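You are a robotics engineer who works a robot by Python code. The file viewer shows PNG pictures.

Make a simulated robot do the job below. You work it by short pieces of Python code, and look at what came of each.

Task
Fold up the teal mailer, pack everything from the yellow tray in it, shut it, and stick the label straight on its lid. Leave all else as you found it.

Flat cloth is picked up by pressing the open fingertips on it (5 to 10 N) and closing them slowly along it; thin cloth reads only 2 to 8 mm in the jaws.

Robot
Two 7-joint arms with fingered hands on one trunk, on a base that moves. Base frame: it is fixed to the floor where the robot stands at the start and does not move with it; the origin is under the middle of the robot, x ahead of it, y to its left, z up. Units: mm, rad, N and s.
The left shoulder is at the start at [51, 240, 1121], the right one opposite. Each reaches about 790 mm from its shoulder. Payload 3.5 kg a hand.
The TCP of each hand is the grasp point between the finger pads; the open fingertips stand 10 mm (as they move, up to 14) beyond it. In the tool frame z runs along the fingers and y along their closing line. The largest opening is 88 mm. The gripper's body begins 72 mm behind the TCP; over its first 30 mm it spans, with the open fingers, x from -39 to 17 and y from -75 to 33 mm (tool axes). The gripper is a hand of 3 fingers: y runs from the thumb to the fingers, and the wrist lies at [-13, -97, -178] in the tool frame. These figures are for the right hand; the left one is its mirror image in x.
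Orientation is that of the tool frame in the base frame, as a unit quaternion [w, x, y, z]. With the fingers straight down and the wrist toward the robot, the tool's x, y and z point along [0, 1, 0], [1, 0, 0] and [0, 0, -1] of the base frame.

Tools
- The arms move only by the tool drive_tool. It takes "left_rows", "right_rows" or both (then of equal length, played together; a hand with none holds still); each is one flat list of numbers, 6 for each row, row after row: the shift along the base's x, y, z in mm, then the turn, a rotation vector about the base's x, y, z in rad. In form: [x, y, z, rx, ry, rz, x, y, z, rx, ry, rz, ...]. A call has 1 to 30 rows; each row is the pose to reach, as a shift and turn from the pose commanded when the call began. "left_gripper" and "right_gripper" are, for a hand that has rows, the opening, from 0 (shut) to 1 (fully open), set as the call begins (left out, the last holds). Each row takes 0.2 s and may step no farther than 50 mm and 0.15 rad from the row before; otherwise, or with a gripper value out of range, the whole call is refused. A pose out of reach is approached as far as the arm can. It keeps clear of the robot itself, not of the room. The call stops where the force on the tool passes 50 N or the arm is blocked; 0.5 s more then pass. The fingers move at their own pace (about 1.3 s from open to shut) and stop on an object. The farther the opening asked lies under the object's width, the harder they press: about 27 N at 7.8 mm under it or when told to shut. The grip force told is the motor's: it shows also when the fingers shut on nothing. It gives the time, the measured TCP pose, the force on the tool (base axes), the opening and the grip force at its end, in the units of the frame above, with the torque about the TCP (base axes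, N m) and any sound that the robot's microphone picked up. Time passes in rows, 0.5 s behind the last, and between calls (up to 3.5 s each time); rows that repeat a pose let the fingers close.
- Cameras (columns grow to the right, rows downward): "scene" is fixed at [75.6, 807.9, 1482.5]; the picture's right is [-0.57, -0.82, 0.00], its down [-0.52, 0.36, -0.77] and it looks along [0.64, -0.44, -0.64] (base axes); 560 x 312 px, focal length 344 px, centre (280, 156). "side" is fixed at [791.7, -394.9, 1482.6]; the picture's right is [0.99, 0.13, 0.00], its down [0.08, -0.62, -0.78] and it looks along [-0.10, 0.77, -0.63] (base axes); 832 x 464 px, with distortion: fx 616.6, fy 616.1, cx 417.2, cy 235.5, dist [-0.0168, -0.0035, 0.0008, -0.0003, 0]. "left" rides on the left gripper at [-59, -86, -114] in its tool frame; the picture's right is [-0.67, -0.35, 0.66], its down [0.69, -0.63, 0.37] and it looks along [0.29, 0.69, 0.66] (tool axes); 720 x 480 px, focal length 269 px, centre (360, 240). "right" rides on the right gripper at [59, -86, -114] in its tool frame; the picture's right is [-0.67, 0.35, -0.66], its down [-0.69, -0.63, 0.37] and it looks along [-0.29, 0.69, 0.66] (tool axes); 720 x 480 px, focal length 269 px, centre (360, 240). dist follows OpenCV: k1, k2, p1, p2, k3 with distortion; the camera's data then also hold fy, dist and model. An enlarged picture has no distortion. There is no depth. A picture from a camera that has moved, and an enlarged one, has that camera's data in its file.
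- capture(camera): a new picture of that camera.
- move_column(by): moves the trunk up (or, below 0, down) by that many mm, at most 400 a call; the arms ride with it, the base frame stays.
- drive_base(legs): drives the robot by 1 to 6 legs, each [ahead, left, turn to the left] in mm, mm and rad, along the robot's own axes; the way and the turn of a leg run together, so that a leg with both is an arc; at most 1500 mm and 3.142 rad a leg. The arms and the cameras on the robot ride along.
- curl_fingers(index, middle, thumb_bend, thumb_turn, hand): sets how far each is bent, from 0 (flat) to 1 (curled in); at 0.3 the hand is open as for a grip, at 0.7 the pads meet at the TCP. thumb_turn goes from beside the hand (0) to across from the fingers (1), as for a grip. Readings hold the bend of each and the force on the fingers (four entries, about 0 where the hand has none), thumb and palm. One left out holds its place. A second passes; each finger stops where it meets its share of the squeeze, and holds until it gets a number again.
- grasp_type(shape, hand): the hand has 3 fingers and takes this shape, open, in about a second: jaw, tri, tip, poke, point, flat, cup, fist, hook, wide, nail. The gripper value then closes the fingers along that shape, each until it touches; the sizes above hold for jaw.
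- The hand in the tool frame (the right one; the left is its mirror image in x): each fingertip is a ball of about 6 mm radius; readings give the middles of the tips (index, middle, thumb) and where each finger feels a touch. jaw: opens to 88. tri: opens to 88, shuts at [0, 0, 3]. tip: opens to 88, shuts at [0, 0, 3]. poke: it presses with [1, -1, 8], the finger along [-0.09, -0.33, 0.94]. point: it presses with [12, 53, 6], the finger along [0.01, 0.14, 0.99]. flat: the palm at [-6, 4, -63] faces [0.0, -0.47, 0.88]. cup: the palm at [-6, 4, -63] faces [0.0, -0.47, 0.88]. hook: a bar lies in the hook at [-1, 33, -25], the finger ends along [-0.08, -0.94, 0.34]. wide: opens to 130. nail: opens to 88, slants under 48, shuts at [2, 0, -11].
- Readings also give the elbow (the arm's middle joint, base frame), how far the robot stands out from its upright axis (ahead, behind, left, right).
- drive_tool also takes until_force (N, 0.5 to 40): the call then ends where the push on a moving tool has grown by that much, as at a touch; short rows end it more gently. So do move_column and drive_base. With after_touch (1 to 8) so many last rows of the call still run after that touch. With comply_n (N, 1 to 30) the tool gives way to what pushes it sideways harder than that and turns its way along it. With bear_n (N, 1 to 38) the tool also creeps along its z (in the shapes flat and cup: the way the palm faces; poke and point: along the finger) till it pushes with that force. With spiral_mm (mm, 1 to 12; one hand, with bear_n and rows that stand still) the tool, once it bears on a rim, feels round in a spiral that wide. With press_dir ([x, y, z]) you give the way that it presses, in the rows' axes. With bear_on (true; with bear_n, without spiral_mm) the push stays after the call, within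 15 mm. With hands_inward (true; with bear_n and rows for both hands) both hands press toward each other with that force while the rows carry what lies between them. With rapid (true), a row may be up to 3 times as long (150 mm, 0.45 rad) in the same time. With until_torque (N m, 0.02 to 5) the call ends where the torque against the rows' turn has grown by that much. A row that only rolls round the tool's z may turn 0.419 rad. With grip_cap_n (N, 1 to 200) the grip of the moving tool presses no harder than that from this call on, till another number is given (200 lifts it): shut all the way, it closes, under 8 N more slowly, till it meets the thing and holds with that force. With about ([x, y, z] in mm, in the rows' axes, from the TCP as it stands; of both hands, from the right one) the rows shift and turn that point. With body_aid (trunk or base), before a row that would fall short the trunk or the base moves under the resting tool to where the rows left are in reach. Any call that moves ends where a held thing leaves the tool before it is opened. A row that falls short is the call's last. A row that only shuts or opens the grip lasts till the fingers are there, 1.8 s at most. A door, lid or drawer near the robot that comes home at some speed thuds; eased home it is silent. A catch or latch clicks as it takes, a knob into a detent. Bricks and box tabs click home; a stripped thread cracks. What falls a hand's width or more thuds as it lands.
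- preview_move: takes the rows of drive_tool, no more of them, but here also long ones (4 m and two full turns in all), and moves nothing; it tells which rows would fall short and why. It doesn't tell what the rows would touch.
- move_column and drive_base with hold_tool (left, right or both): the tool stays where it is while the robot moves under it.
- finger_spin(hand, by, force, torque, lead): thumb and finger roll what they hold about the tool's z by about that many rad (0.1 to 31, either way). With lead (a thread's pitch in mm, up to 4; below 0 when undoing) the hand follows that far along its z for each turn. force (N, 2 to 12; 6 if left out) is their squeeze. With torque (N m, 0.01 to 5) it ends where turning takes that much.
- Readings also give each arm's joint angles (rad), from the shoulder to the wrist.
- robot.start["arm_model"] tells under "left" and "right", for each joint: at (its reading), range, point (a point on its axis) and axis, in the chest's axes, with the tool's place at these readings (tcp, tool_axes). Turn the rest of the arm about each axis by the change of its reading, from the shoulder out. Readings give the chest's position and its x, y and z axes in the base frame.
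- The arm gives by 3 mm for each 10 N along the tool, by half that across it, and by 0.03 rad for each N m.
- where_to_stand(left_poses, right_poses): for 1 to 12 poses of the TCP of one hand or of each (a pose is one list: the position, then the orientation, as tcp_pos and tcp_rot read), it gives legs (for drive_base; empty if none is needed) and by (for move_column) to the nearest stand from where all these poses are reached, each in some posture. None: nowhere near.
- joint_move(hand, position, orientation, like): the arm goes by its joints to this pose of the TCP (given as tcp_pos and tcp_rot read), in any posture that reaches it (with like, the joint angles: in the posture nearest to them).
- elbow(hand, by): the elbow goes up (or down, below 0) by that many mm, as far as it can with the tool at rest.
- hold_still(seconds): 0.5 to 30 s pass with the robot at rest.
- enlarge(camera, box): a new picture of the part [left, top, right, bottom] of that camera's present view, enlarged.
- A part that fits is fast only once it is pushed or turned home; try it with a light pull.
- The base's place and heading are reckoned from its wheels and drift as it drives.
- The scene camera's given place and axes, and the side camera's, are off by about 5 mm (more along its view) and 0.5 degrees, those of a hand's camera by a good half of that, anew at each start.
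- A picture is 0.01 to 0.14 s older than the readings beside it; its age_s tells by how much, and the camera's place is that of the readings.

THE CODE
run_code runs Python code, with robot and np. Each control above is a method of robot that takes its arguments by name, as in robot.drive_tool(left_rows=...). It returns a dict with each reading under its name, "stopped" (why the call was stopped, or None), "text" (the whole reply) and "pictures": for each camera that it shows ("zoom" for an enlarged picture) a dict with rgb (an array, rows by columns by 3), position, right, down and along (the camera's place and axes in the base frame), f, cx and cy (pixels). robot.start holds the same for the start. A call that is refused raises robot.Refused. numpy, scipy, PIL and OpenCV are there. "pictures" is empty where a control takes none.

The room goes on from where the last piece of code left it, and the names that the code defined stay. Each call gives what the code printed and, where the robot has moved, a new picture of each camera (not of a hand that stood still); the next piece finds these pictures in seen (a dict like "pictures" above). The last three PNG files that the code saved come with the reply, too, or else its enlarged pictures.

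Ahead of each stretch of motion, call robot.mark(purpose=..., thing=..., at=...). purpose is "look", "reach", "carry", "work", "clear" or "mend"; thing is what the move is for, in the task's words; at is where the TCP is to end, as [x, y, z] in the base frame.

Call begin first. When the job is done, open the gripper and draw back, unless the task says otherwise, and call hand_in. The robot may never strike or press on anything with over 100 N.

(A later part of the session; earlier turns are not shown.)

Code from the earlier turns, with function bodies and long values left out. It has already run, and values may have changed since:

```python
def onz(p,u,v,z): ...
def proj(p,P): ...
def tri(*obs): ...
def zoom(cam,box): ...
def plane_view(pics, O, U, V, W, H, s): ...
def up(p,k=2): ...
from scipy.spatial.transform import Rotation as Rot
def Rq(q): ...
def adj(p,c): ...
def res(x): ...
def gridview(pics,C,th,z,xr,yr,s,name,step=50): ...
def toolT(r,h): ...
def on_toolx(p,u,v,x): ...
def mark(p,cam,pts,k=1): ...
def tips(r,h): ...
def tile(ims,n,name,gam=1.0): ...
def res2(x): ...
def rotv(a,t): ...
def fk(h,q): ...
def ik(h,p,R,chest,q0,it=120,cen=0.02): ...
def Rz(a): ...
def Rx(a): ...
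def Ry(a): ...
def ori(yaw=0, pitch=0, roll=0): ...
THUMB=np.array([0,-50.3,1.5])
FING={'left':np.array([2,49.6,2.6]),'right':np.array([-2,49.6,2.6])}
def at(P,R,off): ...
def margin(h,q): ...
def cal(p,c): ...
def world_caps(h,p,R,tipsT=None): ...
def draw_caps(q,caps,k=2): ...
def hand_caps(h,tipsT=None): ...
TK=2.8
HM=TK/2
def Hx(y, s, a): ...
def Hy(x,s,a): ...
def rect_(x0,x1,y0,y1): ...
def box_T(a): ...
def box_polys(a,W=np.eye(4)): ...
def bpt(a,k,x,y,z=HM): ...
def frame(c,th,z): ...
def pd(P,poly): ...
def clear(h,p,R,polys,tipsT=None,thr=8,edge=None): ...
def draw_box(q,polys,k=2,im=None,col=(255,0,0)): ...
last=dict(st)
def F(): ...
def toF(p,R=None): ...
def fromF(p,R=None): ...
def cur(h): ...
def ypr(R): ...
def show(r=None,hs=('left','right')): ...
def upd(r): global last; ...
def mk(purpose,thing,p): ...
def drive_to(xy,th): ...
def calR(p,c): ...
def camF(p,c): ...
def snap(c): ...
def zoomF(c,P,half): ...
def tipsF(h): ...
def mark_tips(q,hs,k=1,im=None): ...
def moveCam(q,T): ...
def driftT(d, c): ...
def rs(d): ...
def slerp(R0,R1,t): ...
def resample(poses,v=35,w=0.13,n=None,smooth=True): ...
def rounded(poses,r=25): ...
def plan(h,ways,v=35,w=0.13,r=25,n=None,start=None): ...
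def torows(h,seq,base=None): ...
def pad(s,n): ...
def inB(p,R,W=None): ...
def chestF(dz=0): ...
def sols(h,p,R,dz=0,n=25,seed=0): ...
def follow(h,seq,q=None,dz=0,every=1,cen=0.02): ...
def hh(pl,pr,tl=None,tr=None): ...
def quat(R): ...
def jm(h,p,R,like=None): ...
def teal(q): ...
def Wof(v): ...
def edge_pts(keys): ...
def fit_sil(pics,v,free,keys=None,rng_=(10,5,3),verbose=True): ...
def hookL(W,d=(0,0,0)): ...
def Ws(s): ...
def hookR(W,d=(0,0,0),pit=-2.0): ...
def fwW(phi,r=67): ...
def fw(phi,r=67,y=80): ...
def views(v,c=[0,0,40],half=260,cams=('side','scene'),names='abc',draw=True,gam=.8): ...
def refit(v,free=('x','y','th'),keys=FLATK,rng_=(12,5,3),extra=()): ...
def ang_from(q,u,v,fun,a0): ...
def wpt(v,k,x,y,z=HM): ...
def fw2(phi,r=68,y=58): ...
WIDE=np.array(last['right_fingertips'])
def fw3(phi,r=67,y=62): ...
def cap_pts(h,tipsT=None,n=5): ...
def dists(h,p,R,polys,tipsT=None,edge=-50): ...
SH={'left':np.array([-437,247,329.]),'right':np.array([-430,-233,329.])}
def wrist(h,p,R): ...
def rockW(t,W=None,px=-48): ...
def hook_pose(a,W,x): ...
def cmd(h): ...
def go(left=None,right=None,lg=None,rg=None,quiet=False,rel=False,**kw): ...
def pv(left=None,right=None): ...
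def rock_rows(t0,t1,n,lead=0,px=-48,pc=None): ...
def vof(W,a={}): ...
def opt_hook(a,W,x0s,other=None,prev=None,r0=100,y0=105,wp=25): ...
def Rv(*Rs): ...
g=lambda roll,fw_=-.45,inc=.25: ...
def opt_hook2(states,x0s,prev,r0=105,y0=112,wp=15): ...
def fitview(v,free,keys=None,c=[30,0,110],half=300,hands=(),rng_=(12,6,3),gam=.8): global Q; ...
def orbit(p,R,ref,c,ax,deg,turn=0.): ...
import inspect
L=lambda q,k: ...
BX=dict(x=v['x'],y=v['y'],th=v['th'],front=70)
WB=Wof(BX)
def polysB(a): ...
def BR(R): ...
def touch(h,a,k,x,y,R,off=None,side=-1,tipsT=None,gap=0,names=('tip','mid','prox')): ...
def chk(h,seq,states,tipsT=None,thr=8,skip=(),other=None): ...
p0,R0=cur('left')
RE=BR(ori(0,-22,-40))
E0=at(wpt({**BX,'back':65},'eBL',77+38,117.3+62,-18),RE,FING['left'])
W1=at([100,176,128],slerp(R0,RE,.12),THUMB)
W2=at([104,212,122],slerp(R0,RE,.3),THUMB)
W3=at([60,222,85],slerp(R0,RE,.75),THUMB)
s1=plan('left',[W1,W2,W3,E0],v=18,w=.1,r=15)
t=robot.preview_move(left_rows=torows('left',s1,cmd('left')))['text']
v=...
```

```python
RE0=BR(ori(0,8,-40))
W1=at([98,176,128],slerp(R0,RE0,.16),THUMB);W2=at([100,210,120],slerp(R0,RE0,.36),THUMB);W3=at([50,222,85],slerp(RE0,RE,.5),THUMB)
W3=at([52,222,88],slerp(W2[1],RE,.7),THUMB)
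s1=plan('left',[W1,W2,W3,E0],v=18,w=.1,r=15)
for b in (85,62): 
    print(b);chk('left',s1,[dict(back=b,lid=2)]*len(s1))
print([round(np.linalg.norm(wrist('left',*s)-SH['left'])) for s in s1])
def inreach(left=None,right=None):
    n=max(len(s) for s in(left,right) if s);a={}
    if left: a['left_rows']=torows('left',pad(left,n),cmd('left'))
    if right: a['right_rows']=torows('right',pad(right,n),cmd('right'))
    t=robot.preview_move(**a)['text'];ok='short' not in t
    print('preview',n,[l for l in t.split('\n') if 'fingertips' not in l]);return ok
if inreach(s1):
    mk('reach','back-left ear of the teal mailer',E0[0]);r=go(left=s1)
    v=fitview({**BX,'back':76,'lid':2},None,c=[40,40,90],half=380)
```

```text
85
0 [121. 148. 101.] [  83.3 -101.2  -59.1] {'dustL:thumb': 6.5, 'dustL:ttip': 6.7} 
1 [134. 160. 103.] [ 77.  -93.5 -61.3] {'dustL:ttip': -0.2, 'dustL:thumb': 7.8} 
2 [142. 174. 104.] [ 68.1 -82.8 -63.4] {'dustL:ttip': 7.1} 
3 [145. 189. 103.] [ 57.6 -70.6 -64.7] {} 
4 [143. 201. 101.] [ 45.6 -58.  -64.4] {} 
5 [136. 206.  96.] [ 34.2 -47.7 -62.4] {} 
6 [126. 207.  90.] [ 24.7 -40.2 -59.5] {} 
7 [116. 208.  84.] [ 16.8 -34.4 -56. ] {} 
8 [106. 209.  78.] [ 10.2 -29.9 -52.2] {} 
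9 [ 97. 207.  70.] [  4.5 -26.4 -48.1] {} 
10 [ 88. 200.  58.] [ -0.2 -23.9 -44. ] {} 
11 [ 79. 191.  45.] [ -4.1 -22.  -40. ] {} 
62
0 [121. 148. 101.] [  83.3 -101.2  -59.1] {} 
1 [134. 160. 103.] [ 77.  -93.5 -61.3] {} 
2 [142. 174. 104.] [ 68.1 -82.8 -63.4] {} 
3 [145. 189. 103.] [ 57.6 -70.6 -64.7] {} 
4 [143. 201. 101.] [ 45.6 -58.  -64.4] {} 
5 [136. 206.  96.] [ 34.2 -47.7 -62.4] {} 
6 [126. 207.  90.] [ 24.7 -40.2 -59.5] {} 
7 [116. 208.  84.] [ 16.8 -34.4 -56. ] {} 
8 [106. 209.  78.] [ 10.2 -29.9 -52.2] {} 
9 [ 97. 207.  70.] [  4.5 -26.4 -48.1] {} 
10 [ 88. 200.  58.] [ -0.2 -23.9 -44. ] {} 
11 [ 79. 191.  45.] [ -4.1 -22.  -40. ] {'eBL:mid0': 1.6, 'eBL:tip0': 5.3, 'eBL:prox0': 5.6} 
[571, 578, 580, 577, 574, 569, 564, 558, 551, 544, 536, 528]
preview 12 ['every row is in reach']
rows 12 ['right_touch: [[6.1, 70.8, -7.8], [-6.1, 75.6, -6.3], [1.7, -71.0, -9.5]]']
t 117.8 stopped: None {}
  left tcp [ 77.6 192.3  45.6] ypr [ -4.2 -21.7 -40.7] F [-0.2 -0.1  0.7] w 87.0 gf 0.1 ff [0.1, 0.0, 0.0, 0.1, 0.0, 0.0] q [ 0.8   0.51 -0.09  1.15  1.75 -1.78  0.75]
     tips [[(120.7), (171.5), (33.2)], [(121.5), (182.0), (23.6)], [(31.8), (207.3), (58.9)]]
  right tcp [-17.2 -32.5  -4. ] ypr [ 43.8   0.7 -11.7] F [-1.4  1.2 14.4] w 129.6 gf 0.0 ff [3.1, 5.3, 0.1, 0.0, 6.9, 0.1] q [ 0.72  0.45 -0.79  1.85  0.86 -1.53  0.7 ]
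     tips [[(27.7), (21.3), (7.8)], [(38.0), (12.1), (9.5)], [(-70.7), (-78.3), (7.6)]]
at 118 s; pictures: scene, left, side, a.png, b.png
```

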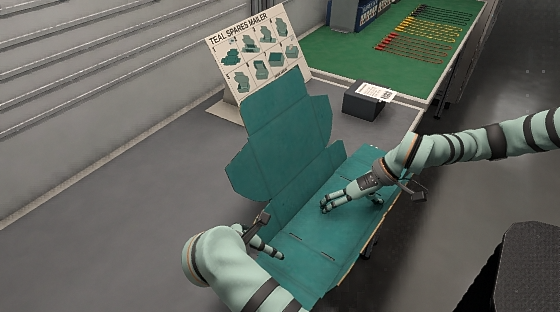

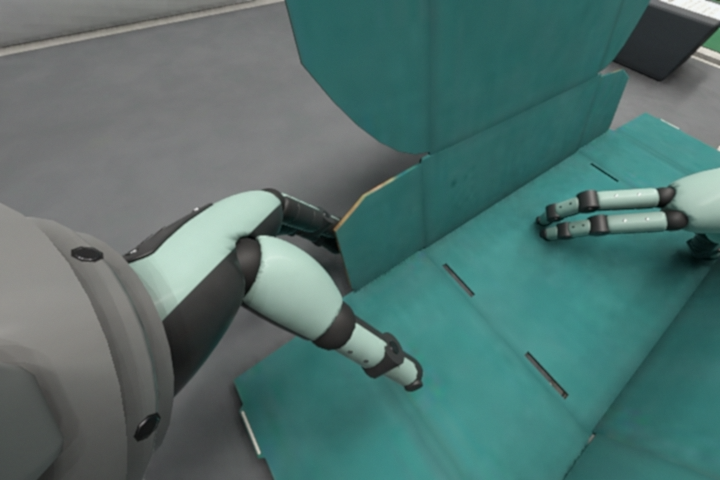

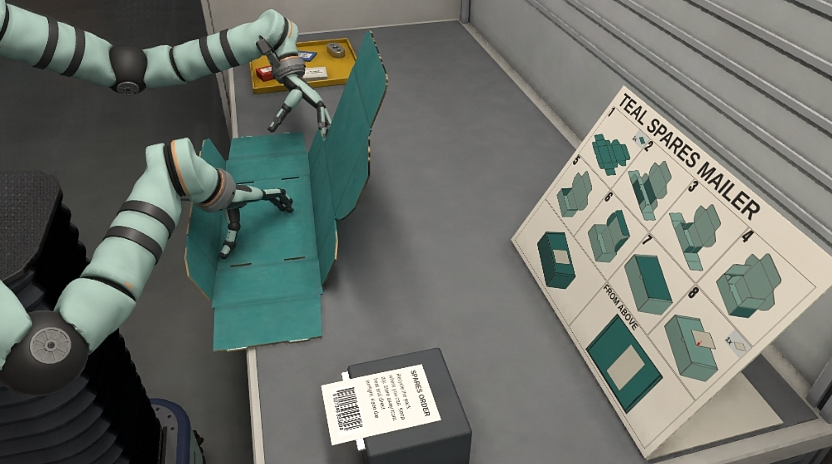

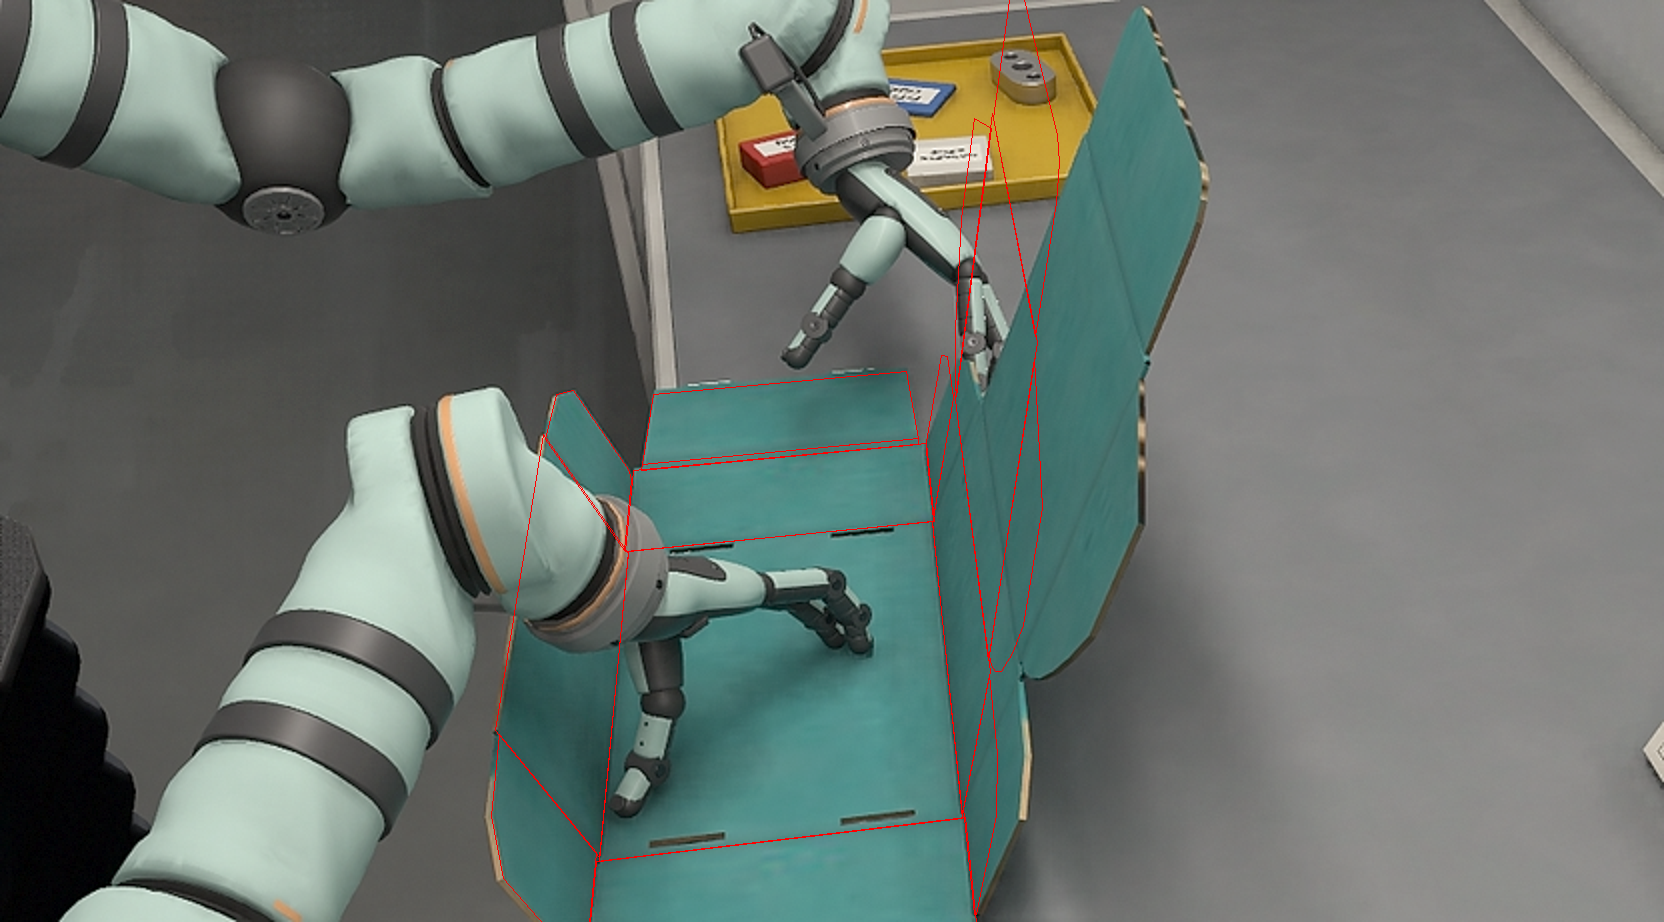

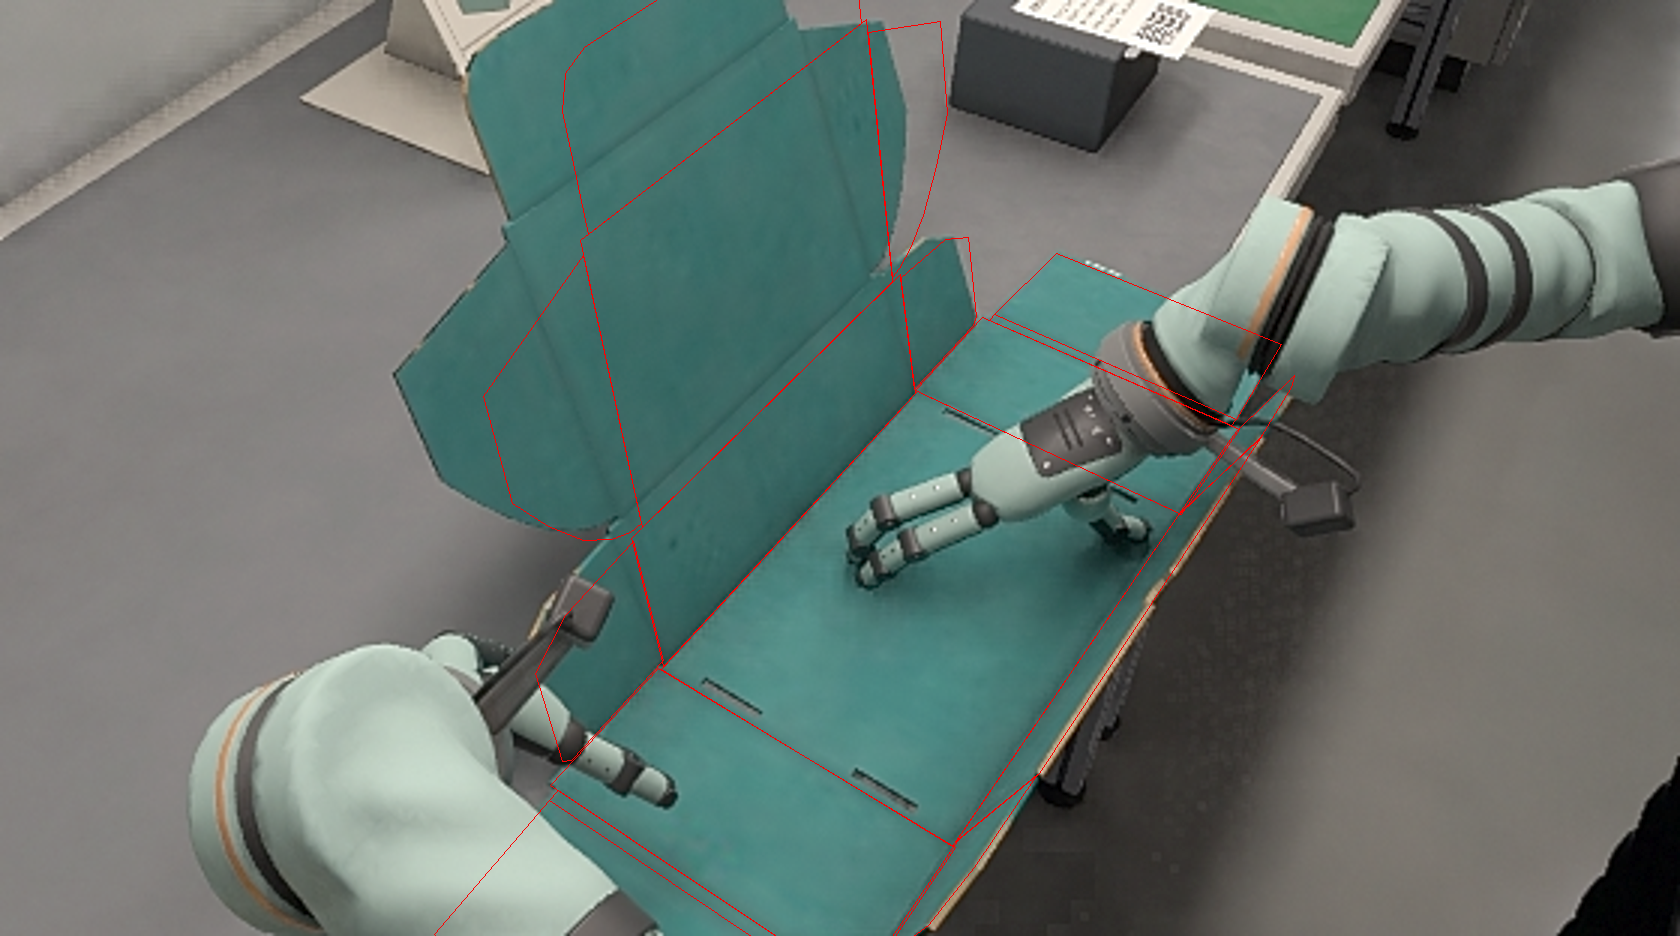

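```python
v=fitview({**BX,'back':65,'lid':-2,'dustL':-2},['x','y','th','front','back','lid','dustL','dustR','tuck'],c=[40,0,90],half=450,rng_=(8,4,3))
BX=dict(x=v['x'],y=v['y'],th=v['th'],front=v['front'],back=v['back'],lid=v['lid']);WB=Wof(BX)
LT=np.array(last['left_fingertips']);print(LT)
spec=[(0,66,(0,-22,-40),36,60),(15,74,(-5,-22,-39),36,58),(30,76,(-12,-20,-37),37,56),(50,74,(-22,-15,-33),38,55),(70,70,(-33,-9,-28),39,54),(90,65,(-44,-3,-23),40,54),(105,62,(-52,1,-19),40,54),(122,60,(-60,5,-15),40,54)]
E1=[];S1=[]
for e,b,o,s_,r_ in spec:
    a=dict(back=b,eBL=e);E1.append(touch('left',a,'eBL',77+s_,117.3+r_,BR(ori(*o)),tipsT=LT));S1.append(a)
chk('left',E1,S1,LT,12)
print([ (p+R@FING['left']).round().tolist() for p,R in E1])
```

```text
{'x': -0.47, 'y': 5.6, 'th': -4.16, 'front': 70.55, 'back': 65.56, 'lid': 0.81, 'dustL': -11.67, 'dustR': 0.58, 'tuck': 2.09} med 0.52 {'front': 48, 'lid': 30, 'tuck': 102, 'eFL': 36, 'eBL': 16, 'dustL': 51, 'outL': 5, 'inL': 46, 'eFR': 23, 'eBR': 35, 'dustR': 60, 'outR': 9, 'inR': 39}
[[ -5.2  49.1   2.8]
 [  9.   49.2   3.2]
 [  0.1 -50.    0.9]]
0 [ 75. 190.  45.] [ -4.2 -22.  -40. ] {'eBL:mid0': -0.2, 'eBL:prox0': 2.0, 'eBL:tip0': 4.1, 'eBL:tip1': 10.3} 
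1 [ 52. 194.  55.] [ -9.2 -22.  -39. ] {'eBL:tip0': -0.2, 'eBL:mid0': 0.9, 'eBL:prox0': 5.4, 'eBL:tip1': 5.9} 
2 [ 40. 195.  58.] [-16.2 -20.  -37. ] {'eBL:tip0': -0.2, 'eBL:mid0': 3.2, 'eBL:tip1': 9.0, 'eBL:prox0': 10.1} 
3 [ 27. 191.  61.] [-26.2 -15.  -33. ] {'eBL:tip0': -0.2, 'eBL:mid0': 3.8} 
4 [ 21. 183.  64.] [-37.2  -9.  -28. ] {'eBL:tip0': -0.0, 'eBL:mid0': 3.7} 
5 [ 21. 168.  66.] [-48.2  -3.  -23. ] {'eBL:tip0': -0.1, 'eBL:mid0': 4.2, 'eBL:mid1': 8.2, 'eBL:tip1': 9.2} 
6 [ 26. 155.  65.] [-56.2   1.  -19. ] {'eBL:tip0': -0.2, 'eBL:mid1': 2.5, 'eBL:tip1': 3.5, 'eBL:mid0': 5.2, 'eBL:prox1': 11.5} 
7 [ 36. 141.  60.] [-64.2   5.  -15. ] {'eBL:mid1': -0.2, 'eBL:tip1': 0.8, 'eBL:tip0': 2.1, 'eBL:mid0': 9.1, 'eBL:prox1': 10.4} 
[[119.0, 175.0, 28.0], [95.0, 175.0, 37.0], [81.0, 172.0, 41.0], [67.0, 165.0, 47.0], [57.0, 151.0, 54.0], [54.0, 131.0, 60.0], [55.0, 114.0, 62.0], [60.0, 98.0, 61.0]]
at 118 s; pictures: a.png, b.png
```

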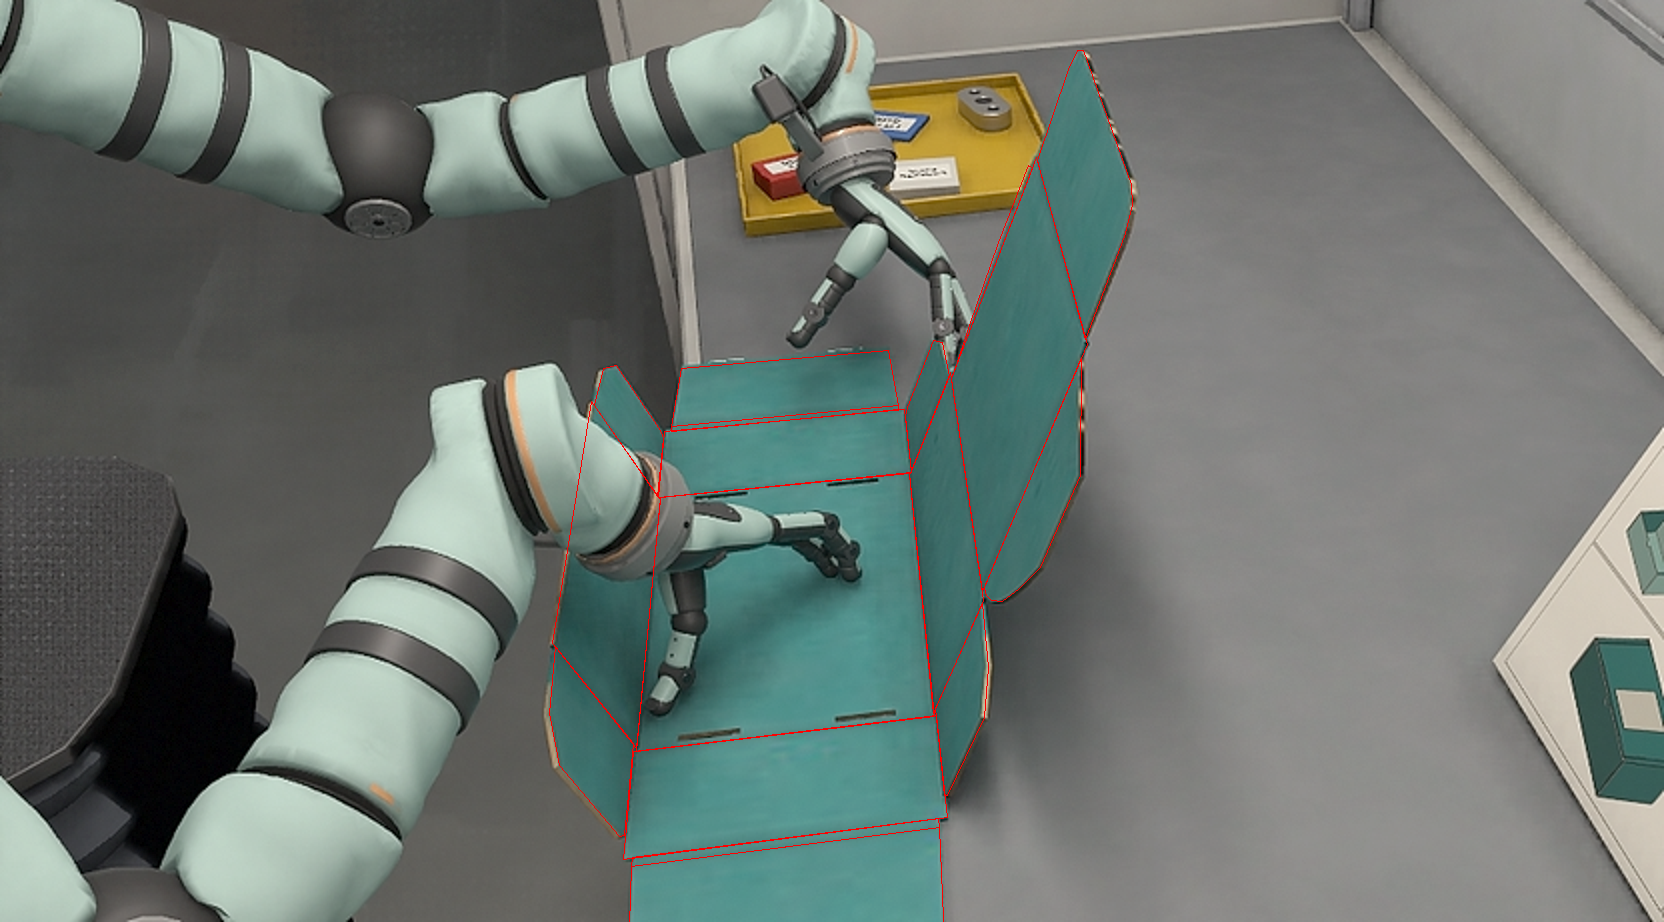

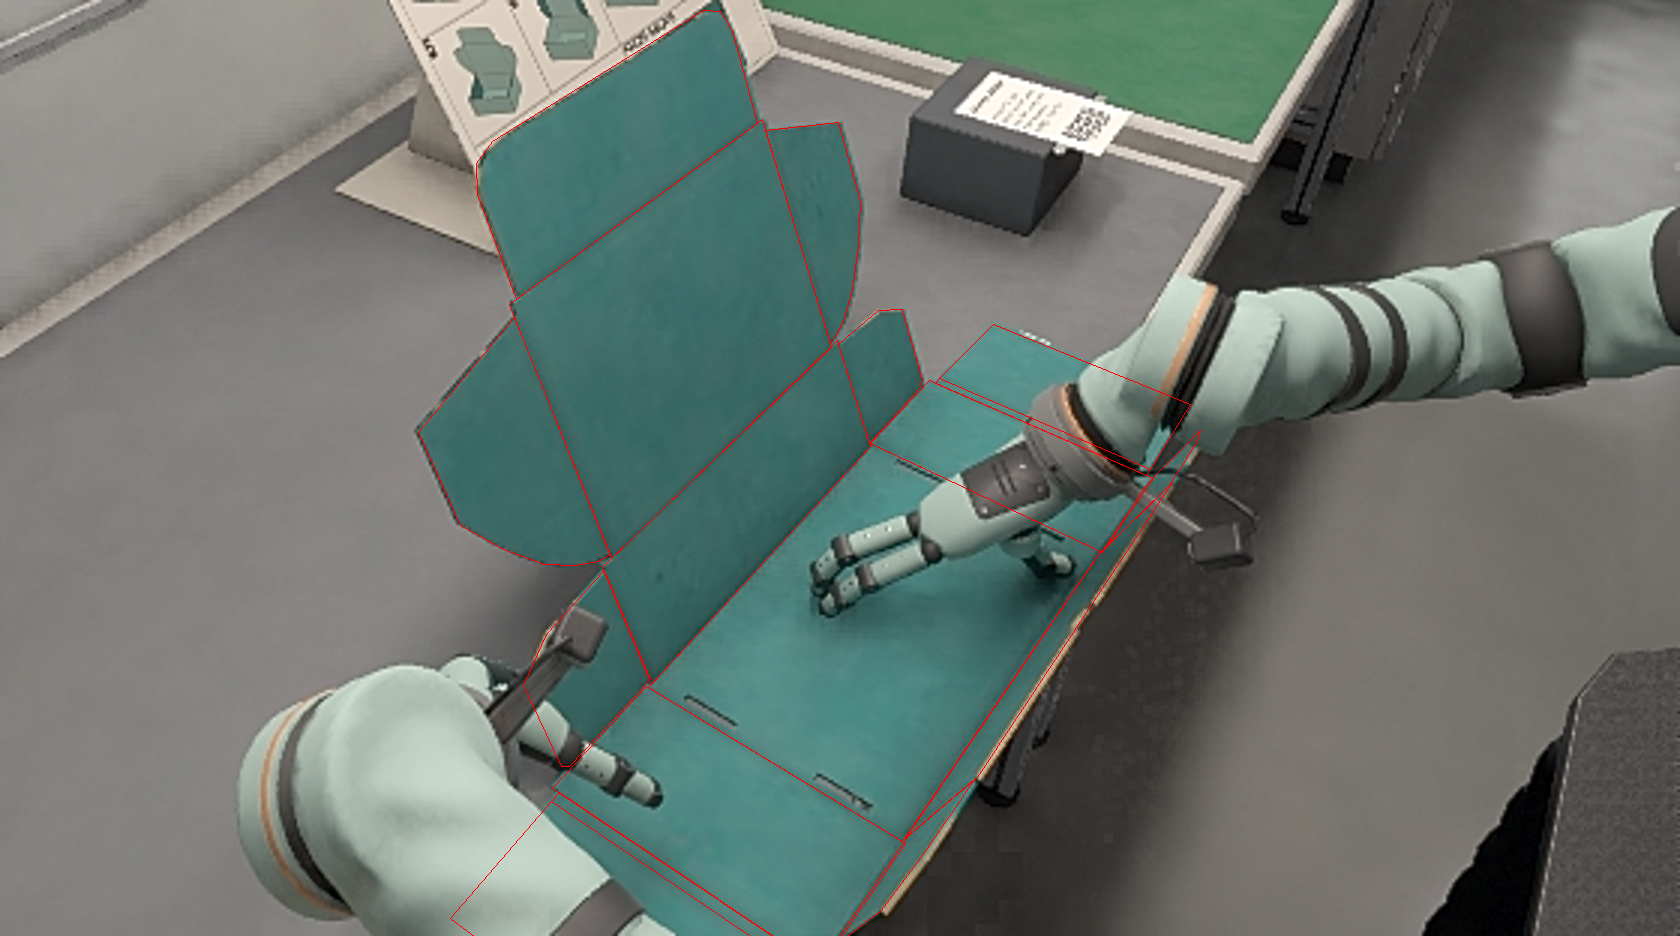

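```python
spec=[(0,66,(0,-22,-40),36,60),(15,74,(-3,-22,-40),36,58),(30,76,(-7,-20,-39),37,56),(50,74,(-12,-16,-37),38,55),(70,70,(-17,-12,-35),39,54),(90,65,(-22,-8,-33),40,54),(108,62,(-27,-4,-32),40,54),(128,60,(-32,0,-32),40,54)]
E1=[];S1=[]
for e,b,o,s_,r_ in spec:
    a=dict(back=b,eBL=e);E1.append(touch('left',a,'eBL',77+s_,117.3+r_,BR(ori(*o)),tipsT=LT));S1.append(a)
chk('left',E1,S1,LT,12)
spec=[(0,70,(-18,22,-35),40,58),(15,80,(-18,22,-35),40,57),(30,83,(-18,21,-35),40,56),(50,81,(-18,20,-34),40,55),(70,76,(-18,18,-33),40,54),(90,70,(-18,15,-32),40,54),(108,67,(-18,12,-32),40,54),(128,65,(-18,10,-34),40,54)]
E2=[];S2=[]
for e,b,o,s_,r_ in spec:
    a=dict(front=b,eFL=e,eBL=68);E2.append(touch('left',a,'eFL',-77-s_,117.3+r_,BR(ori(*o)),tipsT=LT));S2.append(a)
chk('left',E2,S2,LT,12)
fp=lambda s,h='left':[ (p+R@FING[h]).round().tolist() for p,R in s]
print(fp(E1));print(fp(E2))
```

```text
0 [ 75. 190.  45.] [ -4.2 -22.  -40. ] {'eBL:mid0': -0.2, 'eBL:prox0': 2.0, 'eBL:tip0': 4.1, 'eBL:tip1': 10.3} 
1 [ 52. 193.  55.] [ -7.2 -22.  -40. ] {'eBL:tip0': -0.0, 'eBL:mid0': 0.9, 'eBL:prox0': 5.2, 'eBL:tip1': 5.7} 
2 [ 38. 191.  58.] [-11.2 -20.  -39. ] {'eBL:tip0': -0.1, 'eBL:mid0': 3.2, 'eBL:tip1': 8.3, 'eBL:prox0': 10.0} 
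3 [ 24. 185.  61.] [-16.2 -16.  -37. ] {'eBL:tip0': -0.2, 'eBL:mid0': 4.4, 'eBL:tip1': 11.1} 
4 [ 15. 173.  65.] [-21.2 -12.  -35. ] {'eBL:tip0': -0.2, 'eBL:mid0': 5.2} 
5 [ 12. 157.  70.] [-26.2  -8.  -33. ] {'eBL:tip0': -0.1, 'eBL:mid0': 6.3, 'eBL:tip1': 10.8} 
6 [ 13. 140.  69.] [-31.2  -4.  -32. ] {'eBL:tip0': -0.2, 'eBL:tip1': 7.2, 'eBL:mid0': 7.3, 'eBL:mid1': 9.3} 
7 [ 21. 121.  63.] [-36.2  -0.  -32. ] {'eBL:tip0': -0.2, 'eBL:tip1': 1.9, 'eBL:mid1': 2.8, 'eBL:mid0': 8.2} 
0 [-140.  196.   22.] [-22.2  22.  -35. ] {'eFL:mid1': -0.1, 'eFL:tip1': 0.9, 'eFL:tip0': 8.7, 'eFL:mid0': 9.7, 'eFL:prox1': 9.7} 
1 [-114.  193.   30.] [-22.2  22.  -35. ] {'eFL:mid1': -0.2, 'eFL:tip1': 0.8, 'eFL:tip0': 2.7, 'eFL:mid0': 7.9} 
2 [-97. 188.  32.] [-22.2  21.  -35. ] {'eFL:tip0': -0.2, 'eFL:mid1': 2.5, 'eFL:tip1': 2.9, 'eFL:mid0': 7.0} 
3 [-85. 178.  35.] [-22.2  20.  -34. ] {'eFL:tip0': -0.2, 'eFL:tip1': 6.6, 'eFL:mid0': 7.9, 'eFL:mid1': 9.1} 
4 [-79. 166.  42.] [-22.2  18.  -33. ] {'eFL:tip0': -0.1, 'eFL:mid0': 7.6, 'eFL:tip1': 9.7} 
5 [-79. 150.  50.] [-22.2  15.  -32. ] {'eFL:tip0': -0.2, 'eFL:mid0': 7.0, 'eFL:tip1': 11.0} 
6 [-81. 135.  54.] [-22.2  12.  -32. ] {'eFL:tip0': -0.1, 'eFL:mid0': 7.0, 'eFL:tip1': 10.7} 
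7 [-90. 117.  55.] [-22.2  10.  -34. ] {'eFL:tip0': -0.1, 'eFL:mid0': 6.9, 'eFL:tip1': 8.4} 
[[119.0, 175.0, 28.0], [95.0, 175.0, 37.0], [81.0, 172.0, 42.0], [67.0, 164.0, 47.0], [57.0, 150.0, 54.0], [54.0, 132.0, 60.0], [55.0, 113.0, 62.0], [62.0, 92.0, 60.0]]
[[-93.0, 188.0, 34.0], [-67.0, 186.0, 42.0], [-50.0, 180.0, 44.0], [-37.0, 170.0, 46.0], [-31.0, 156.0, 51.0], [-31.0, 139.0, 57.0], [-34.0, 122.0, 60.0], [-42.0, 103.0, 59.0]]
at 118 s; pictures: none, as the robot has not moved
```

```python
FL=FING['left']
e0=touch('left',dict(front=69),'eFL',-77-40,117.3+58,BR(ori(-18,22,-35)),tipsT=LT,gap=5)
T1=[at([42,135,64],BR(ori(-33,0,-32)),FL),at([5,185,66],BR(ori(-32,5,-33)),FL),at([-60,220,52],BR(ori(-25,15,-35)),FL),at([-103,216,38],BR(ori(-20,21,-35)),FL),e0]
sT=plan('left',T1,v=28,w=.12,r=18,start=E1[-1])
chk('left',sT,[dict(eBL=68)]*len(sT),LT,12)
sE=resample([cur('left')]+E1,14,.1);print(len(sE),len(sT))
if inreach(sE+sT):
    mk('work','back-left ear of the teal mailer',E1[-1][0]);r=go(left=sE)
    v=fitview({**BX,'eBL':126,'back':62},['back','eBL'],['back','lid','tuck','dustL','dustR','eBR','eBL'],c=[20,60,60],half=300,hands=('left',),rng_=(8,4))
```

```text
0 [ 11. 145.  65.] [-36.7  -0.  -32. ] {'eBL:prox1': -4.8, 'eBL:mid1': -4.7, 'eBL:tip1': 5.8, 'eBL:prox0': 10.8, 'eBL:mid0': 11.3} 
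1 [ -1. 167.  67.] [-37.    0.5 -32.1] {'eBL:tip1': -7.4, 'eBL:mid1': -6.6, 'eBL:mid0': 3.9, 'eBL:tip0': 4.9, 'eBL:prox1': 7.5} 
2 [-17. 188.  66.] [-36.7   2.4 -32.5] {} 
3 [-34. 207.  65.] [-36.1   4.7 -32.9] {} 
4 [-56. 219.  60.] [-34.2   7.8 -33.5] {} 
5 [-79. 228.  53.] [-31.8  11.2 -34.1] {} 
6 [-103.  234.   45.] [-29.4  14.6 -34.8] {} 
7 [-127.  232.   36.] [-26.8  17.9 -34.9] {'eFL:tip0': 3.4, 'eFL:mid0': 11.7} 
8 [-147.  221.   26.] [-24.   20.9 -35. ] {} 
9 [-146.  196.   19.] [-22.2  22.  -35. ] {'eFL:mid1': 6.1, 'eFL:tip1': 7.1} 
10 10
preview 20 ['every row is in reach']
rows 10 ['left_touch: [[-10.5, 55.7, 6.2], -, -]', 'right_touch: [[6.1, 69.9, -7.9], [-5.8, 74.5, -6.7], [3.2, -71.3, -10.3]]']
t 120.3 stopped: None {}
  left tcp [ 21.6 120.8  64.9] ypr [-36.3   0.1 -32.3] F [ 0.1  0.4 -0.5] w 86.4 gf 0.1 ff [0.6, 0.0, 0.0, 0.0, 0.1, 0.0] q [ 0.65  0.4  -0.1   1.56  1.69 -1.79  0.56]
     tips [[(58.2), (85.9), (65.4)], [(64.7), (96.4), (57.4)], [(-19.0), (150.0), (64.0)]]
  right tcp [-17.  -32.7  -4. ] ypr [ 44.    0.8 -11.6] F [-2.1 -0.1 15.4] w 129.7 gf 0.2 ff [2.7, 5.5, 0.0, 0.0, 6.8, 0.1] q [ 0.72  0.45 -0.79  1.85  0.87 -1.53  0.7 ]
     tips [[(27.8), (21.2), (7.9)], [(38.0), (12.0), (9.6)], [(-71.1), (-78.7), (8.1)]]
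{'back': 63.82, 'eBL': 132.21} med 0.67 {'back': 4, 'lid': 34, 'tuck': 17, 'dustL': 42, 'dustR': 45, 'eBR': 49, 'eBL': 15}
at 120 s; pictures: scene, left, side, a.png, b.png, c.png
```

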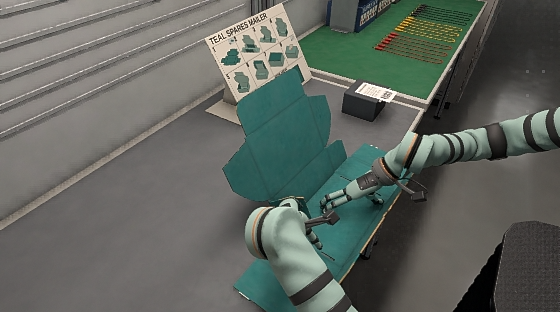

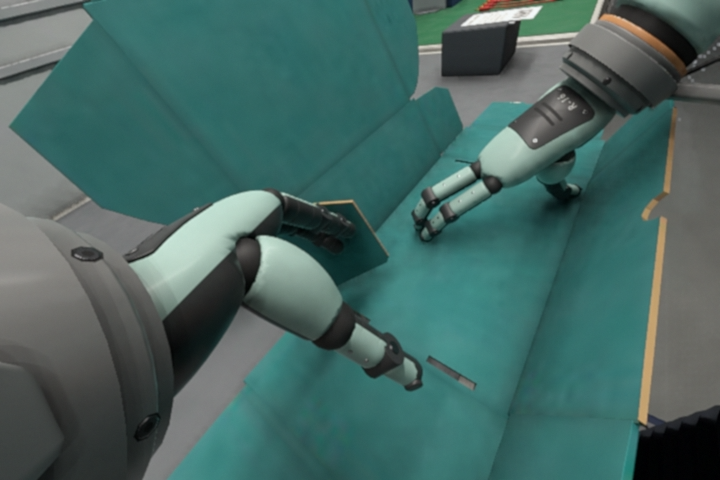

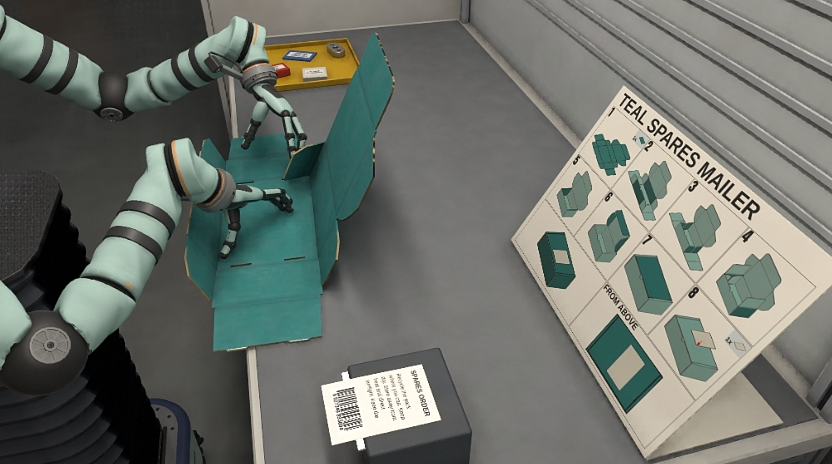

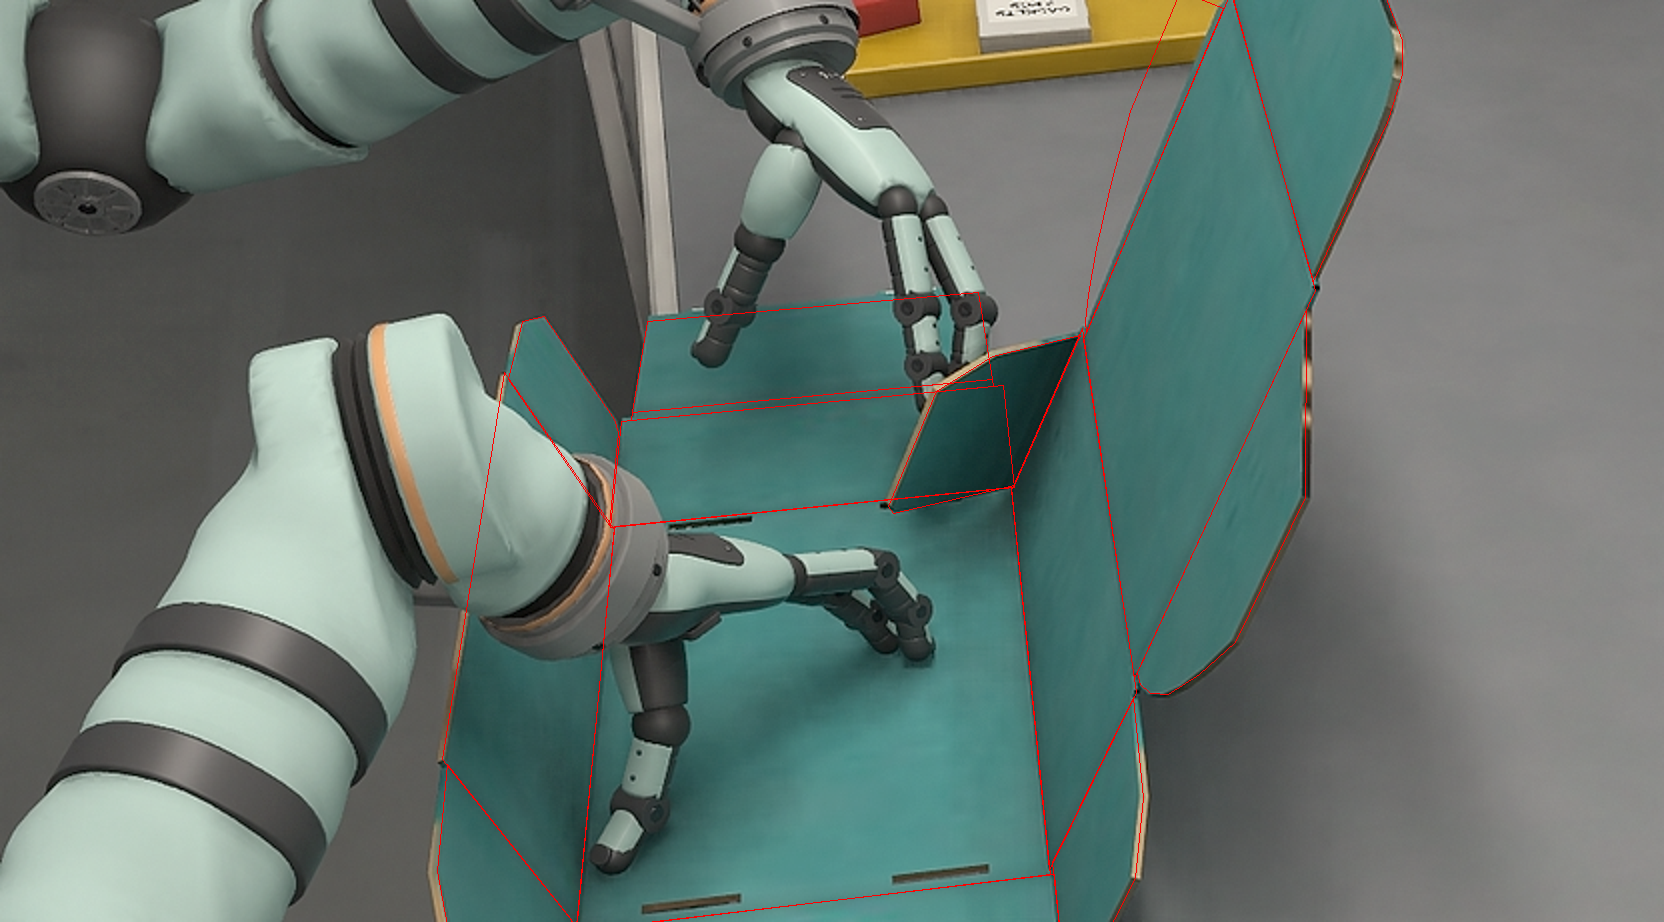

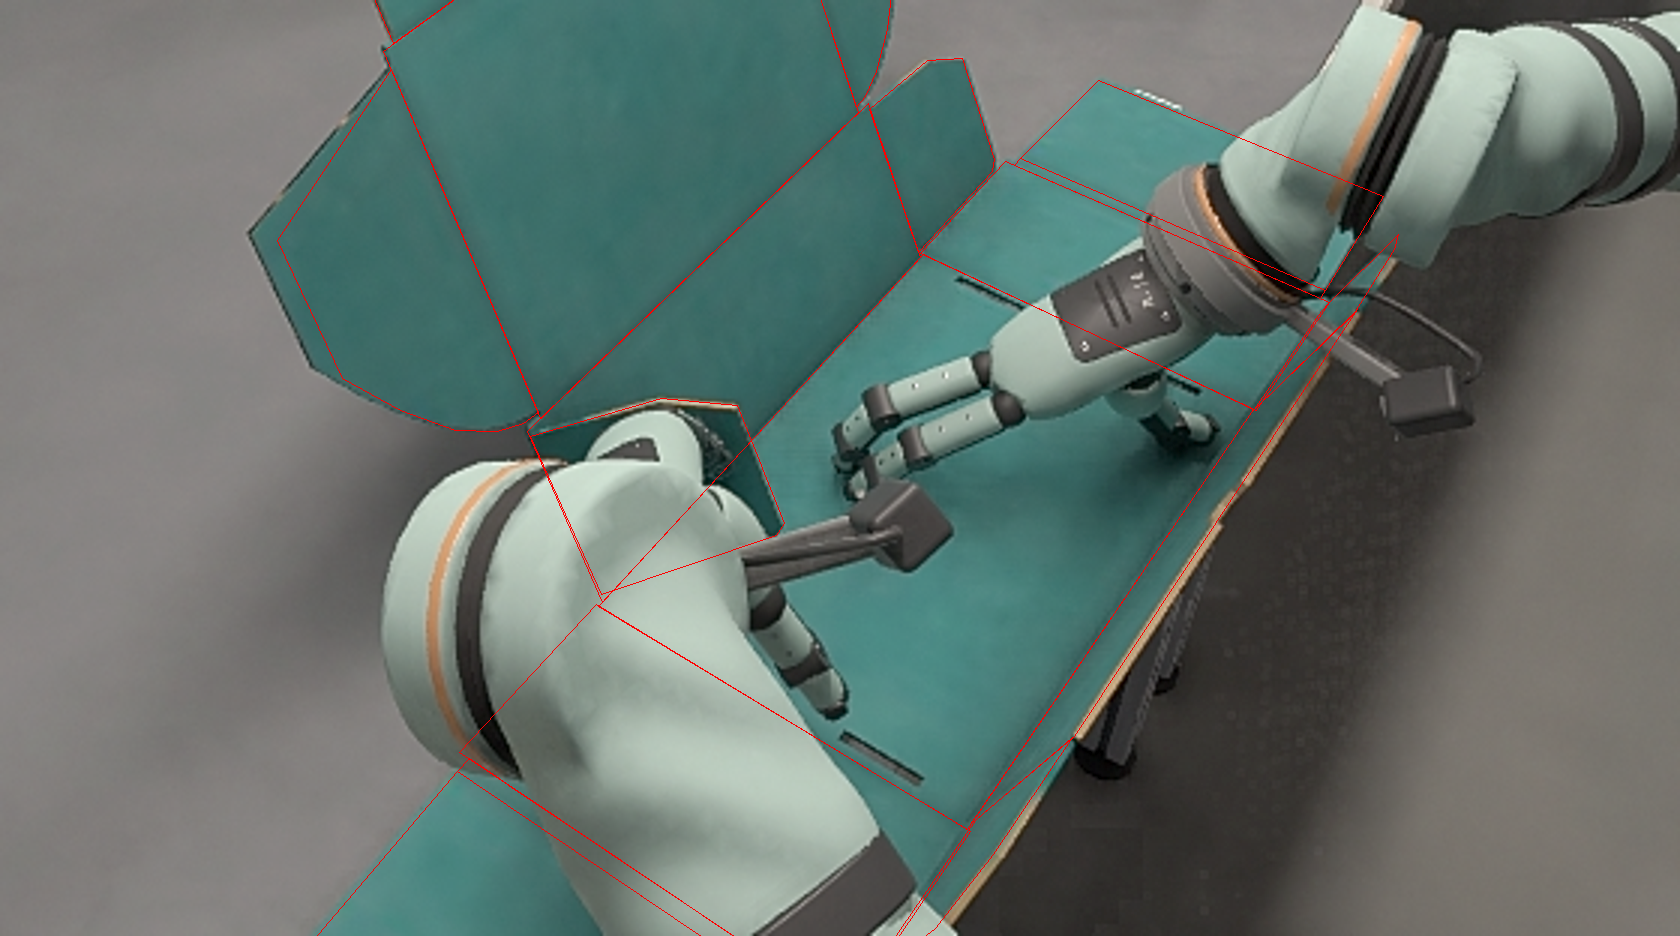

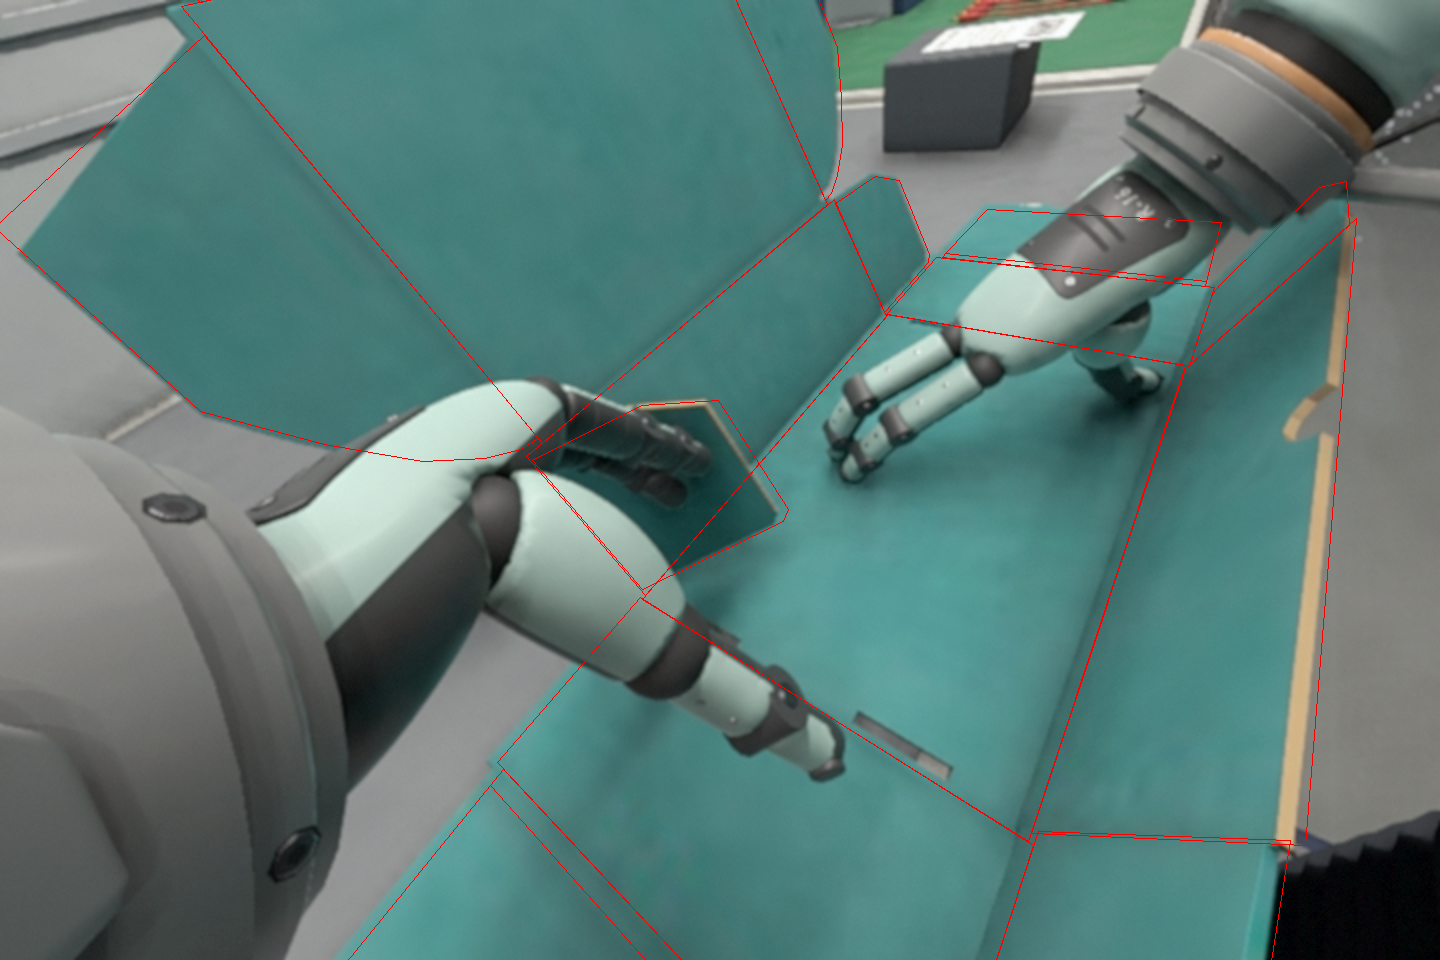

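```python
BX['dustL']=-11
T1=[at([44,138,64],BR(ori(-33,0,-32)),FL),at([5,188,66],BR(ori(-32,5,-33)),FL),at([-60,224,52],BR(ori(-25,15,-35)),FL),at([-103,220,38],BR(ori(-20,21,-35)),FL),e0]
sT=plan('left',T1,v=26,w=.12,r=18)
sE=resample([e0]+E2,14,.1)
if inreach(sT+sE):
    mk('reach','front-left ear of the teal mailer',e0[0]);r=go(left=sT,quiet=True)
    mk('work','front-left ear of the teal mailer',E2[-1][0]);r=go(left=sE)
    v=fitview({**BX,'eBL':72,'eFL':128,'front':68},['x','y','th','back','eBL','front','eFL'],None,c=[0,60,60],half=330,hands=('left',),rng_=(10,5,3))
```

```text
preview 21 ['every row is in reach']
rows 11 ['right_touch: [[6.3, 69.3, -8.4], [-6.2, 75.2, -6.1], [2.1, -70.2, -9.0]]']
rows 10 ['left_touch: [[-8.4, 47.9, 4.6], -, -]', 'right_touch: [[6.4, 71.3, -8.1], [-5.6, 75.2, -5.9], [1.6, -70.7, -8.4]]']
t 125.8 stopped: None {}
  left tcp [-90.7 116.   55.5] ypr [-22.3  10.4 -34.5] F [0.8 0.7 0. ] w 85.1 gf 0.0 ff [0.6, 0.0, 0.0, 0.0, 0.0, 0.0] q [ 0.13  0.27 -0.06  2.22  1.28 -1.59  0.77]
     tips [[(-45.7), (96.3), (64.3)], [(-41.1), (106.9), (54.9)], [(-138.1), (129.5), (47.3)]]
  right tcp [-17.  -32.7  -3.9] ypr [ 43.9   0.8 -11.7] F [-1.   1.  15.8] w 129.1 gf 0.1 ff [2.9, 5.7, 0.1, 0.1, 7.1, 0.1] q [ 0.72  0.45 -0.79  1.85  0.87 -1.53  0.7 ]
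     tips [[(28.5), (21.4), (7.6)], [(38.1), (12.0), (9.8)], [(-70.2), (-80.3), (7.2)]]
{'x': 0.57, 'y': 6.32, 'th': -4.15, 'back': 62.45, 'eBL': 67.64, 'front': 69.62, 'eFL': 129.93} med 0.83 {'floor': 46, 'front': 96, 'lid': 33, 'tuck': 31, 'eFL': 36, 'eBL': 24, 'dustL': 78, 'outL': 39, 'inL': 40, 'eFR': 29, 'eBR': 46, 'dustR': 59, 'back': 13, 'outR': 17, 'inR': 47, 'brL': 1, 'brR': 3}
at 126 s; pictures: scene, left, side, a.png, b.png, c.png
```

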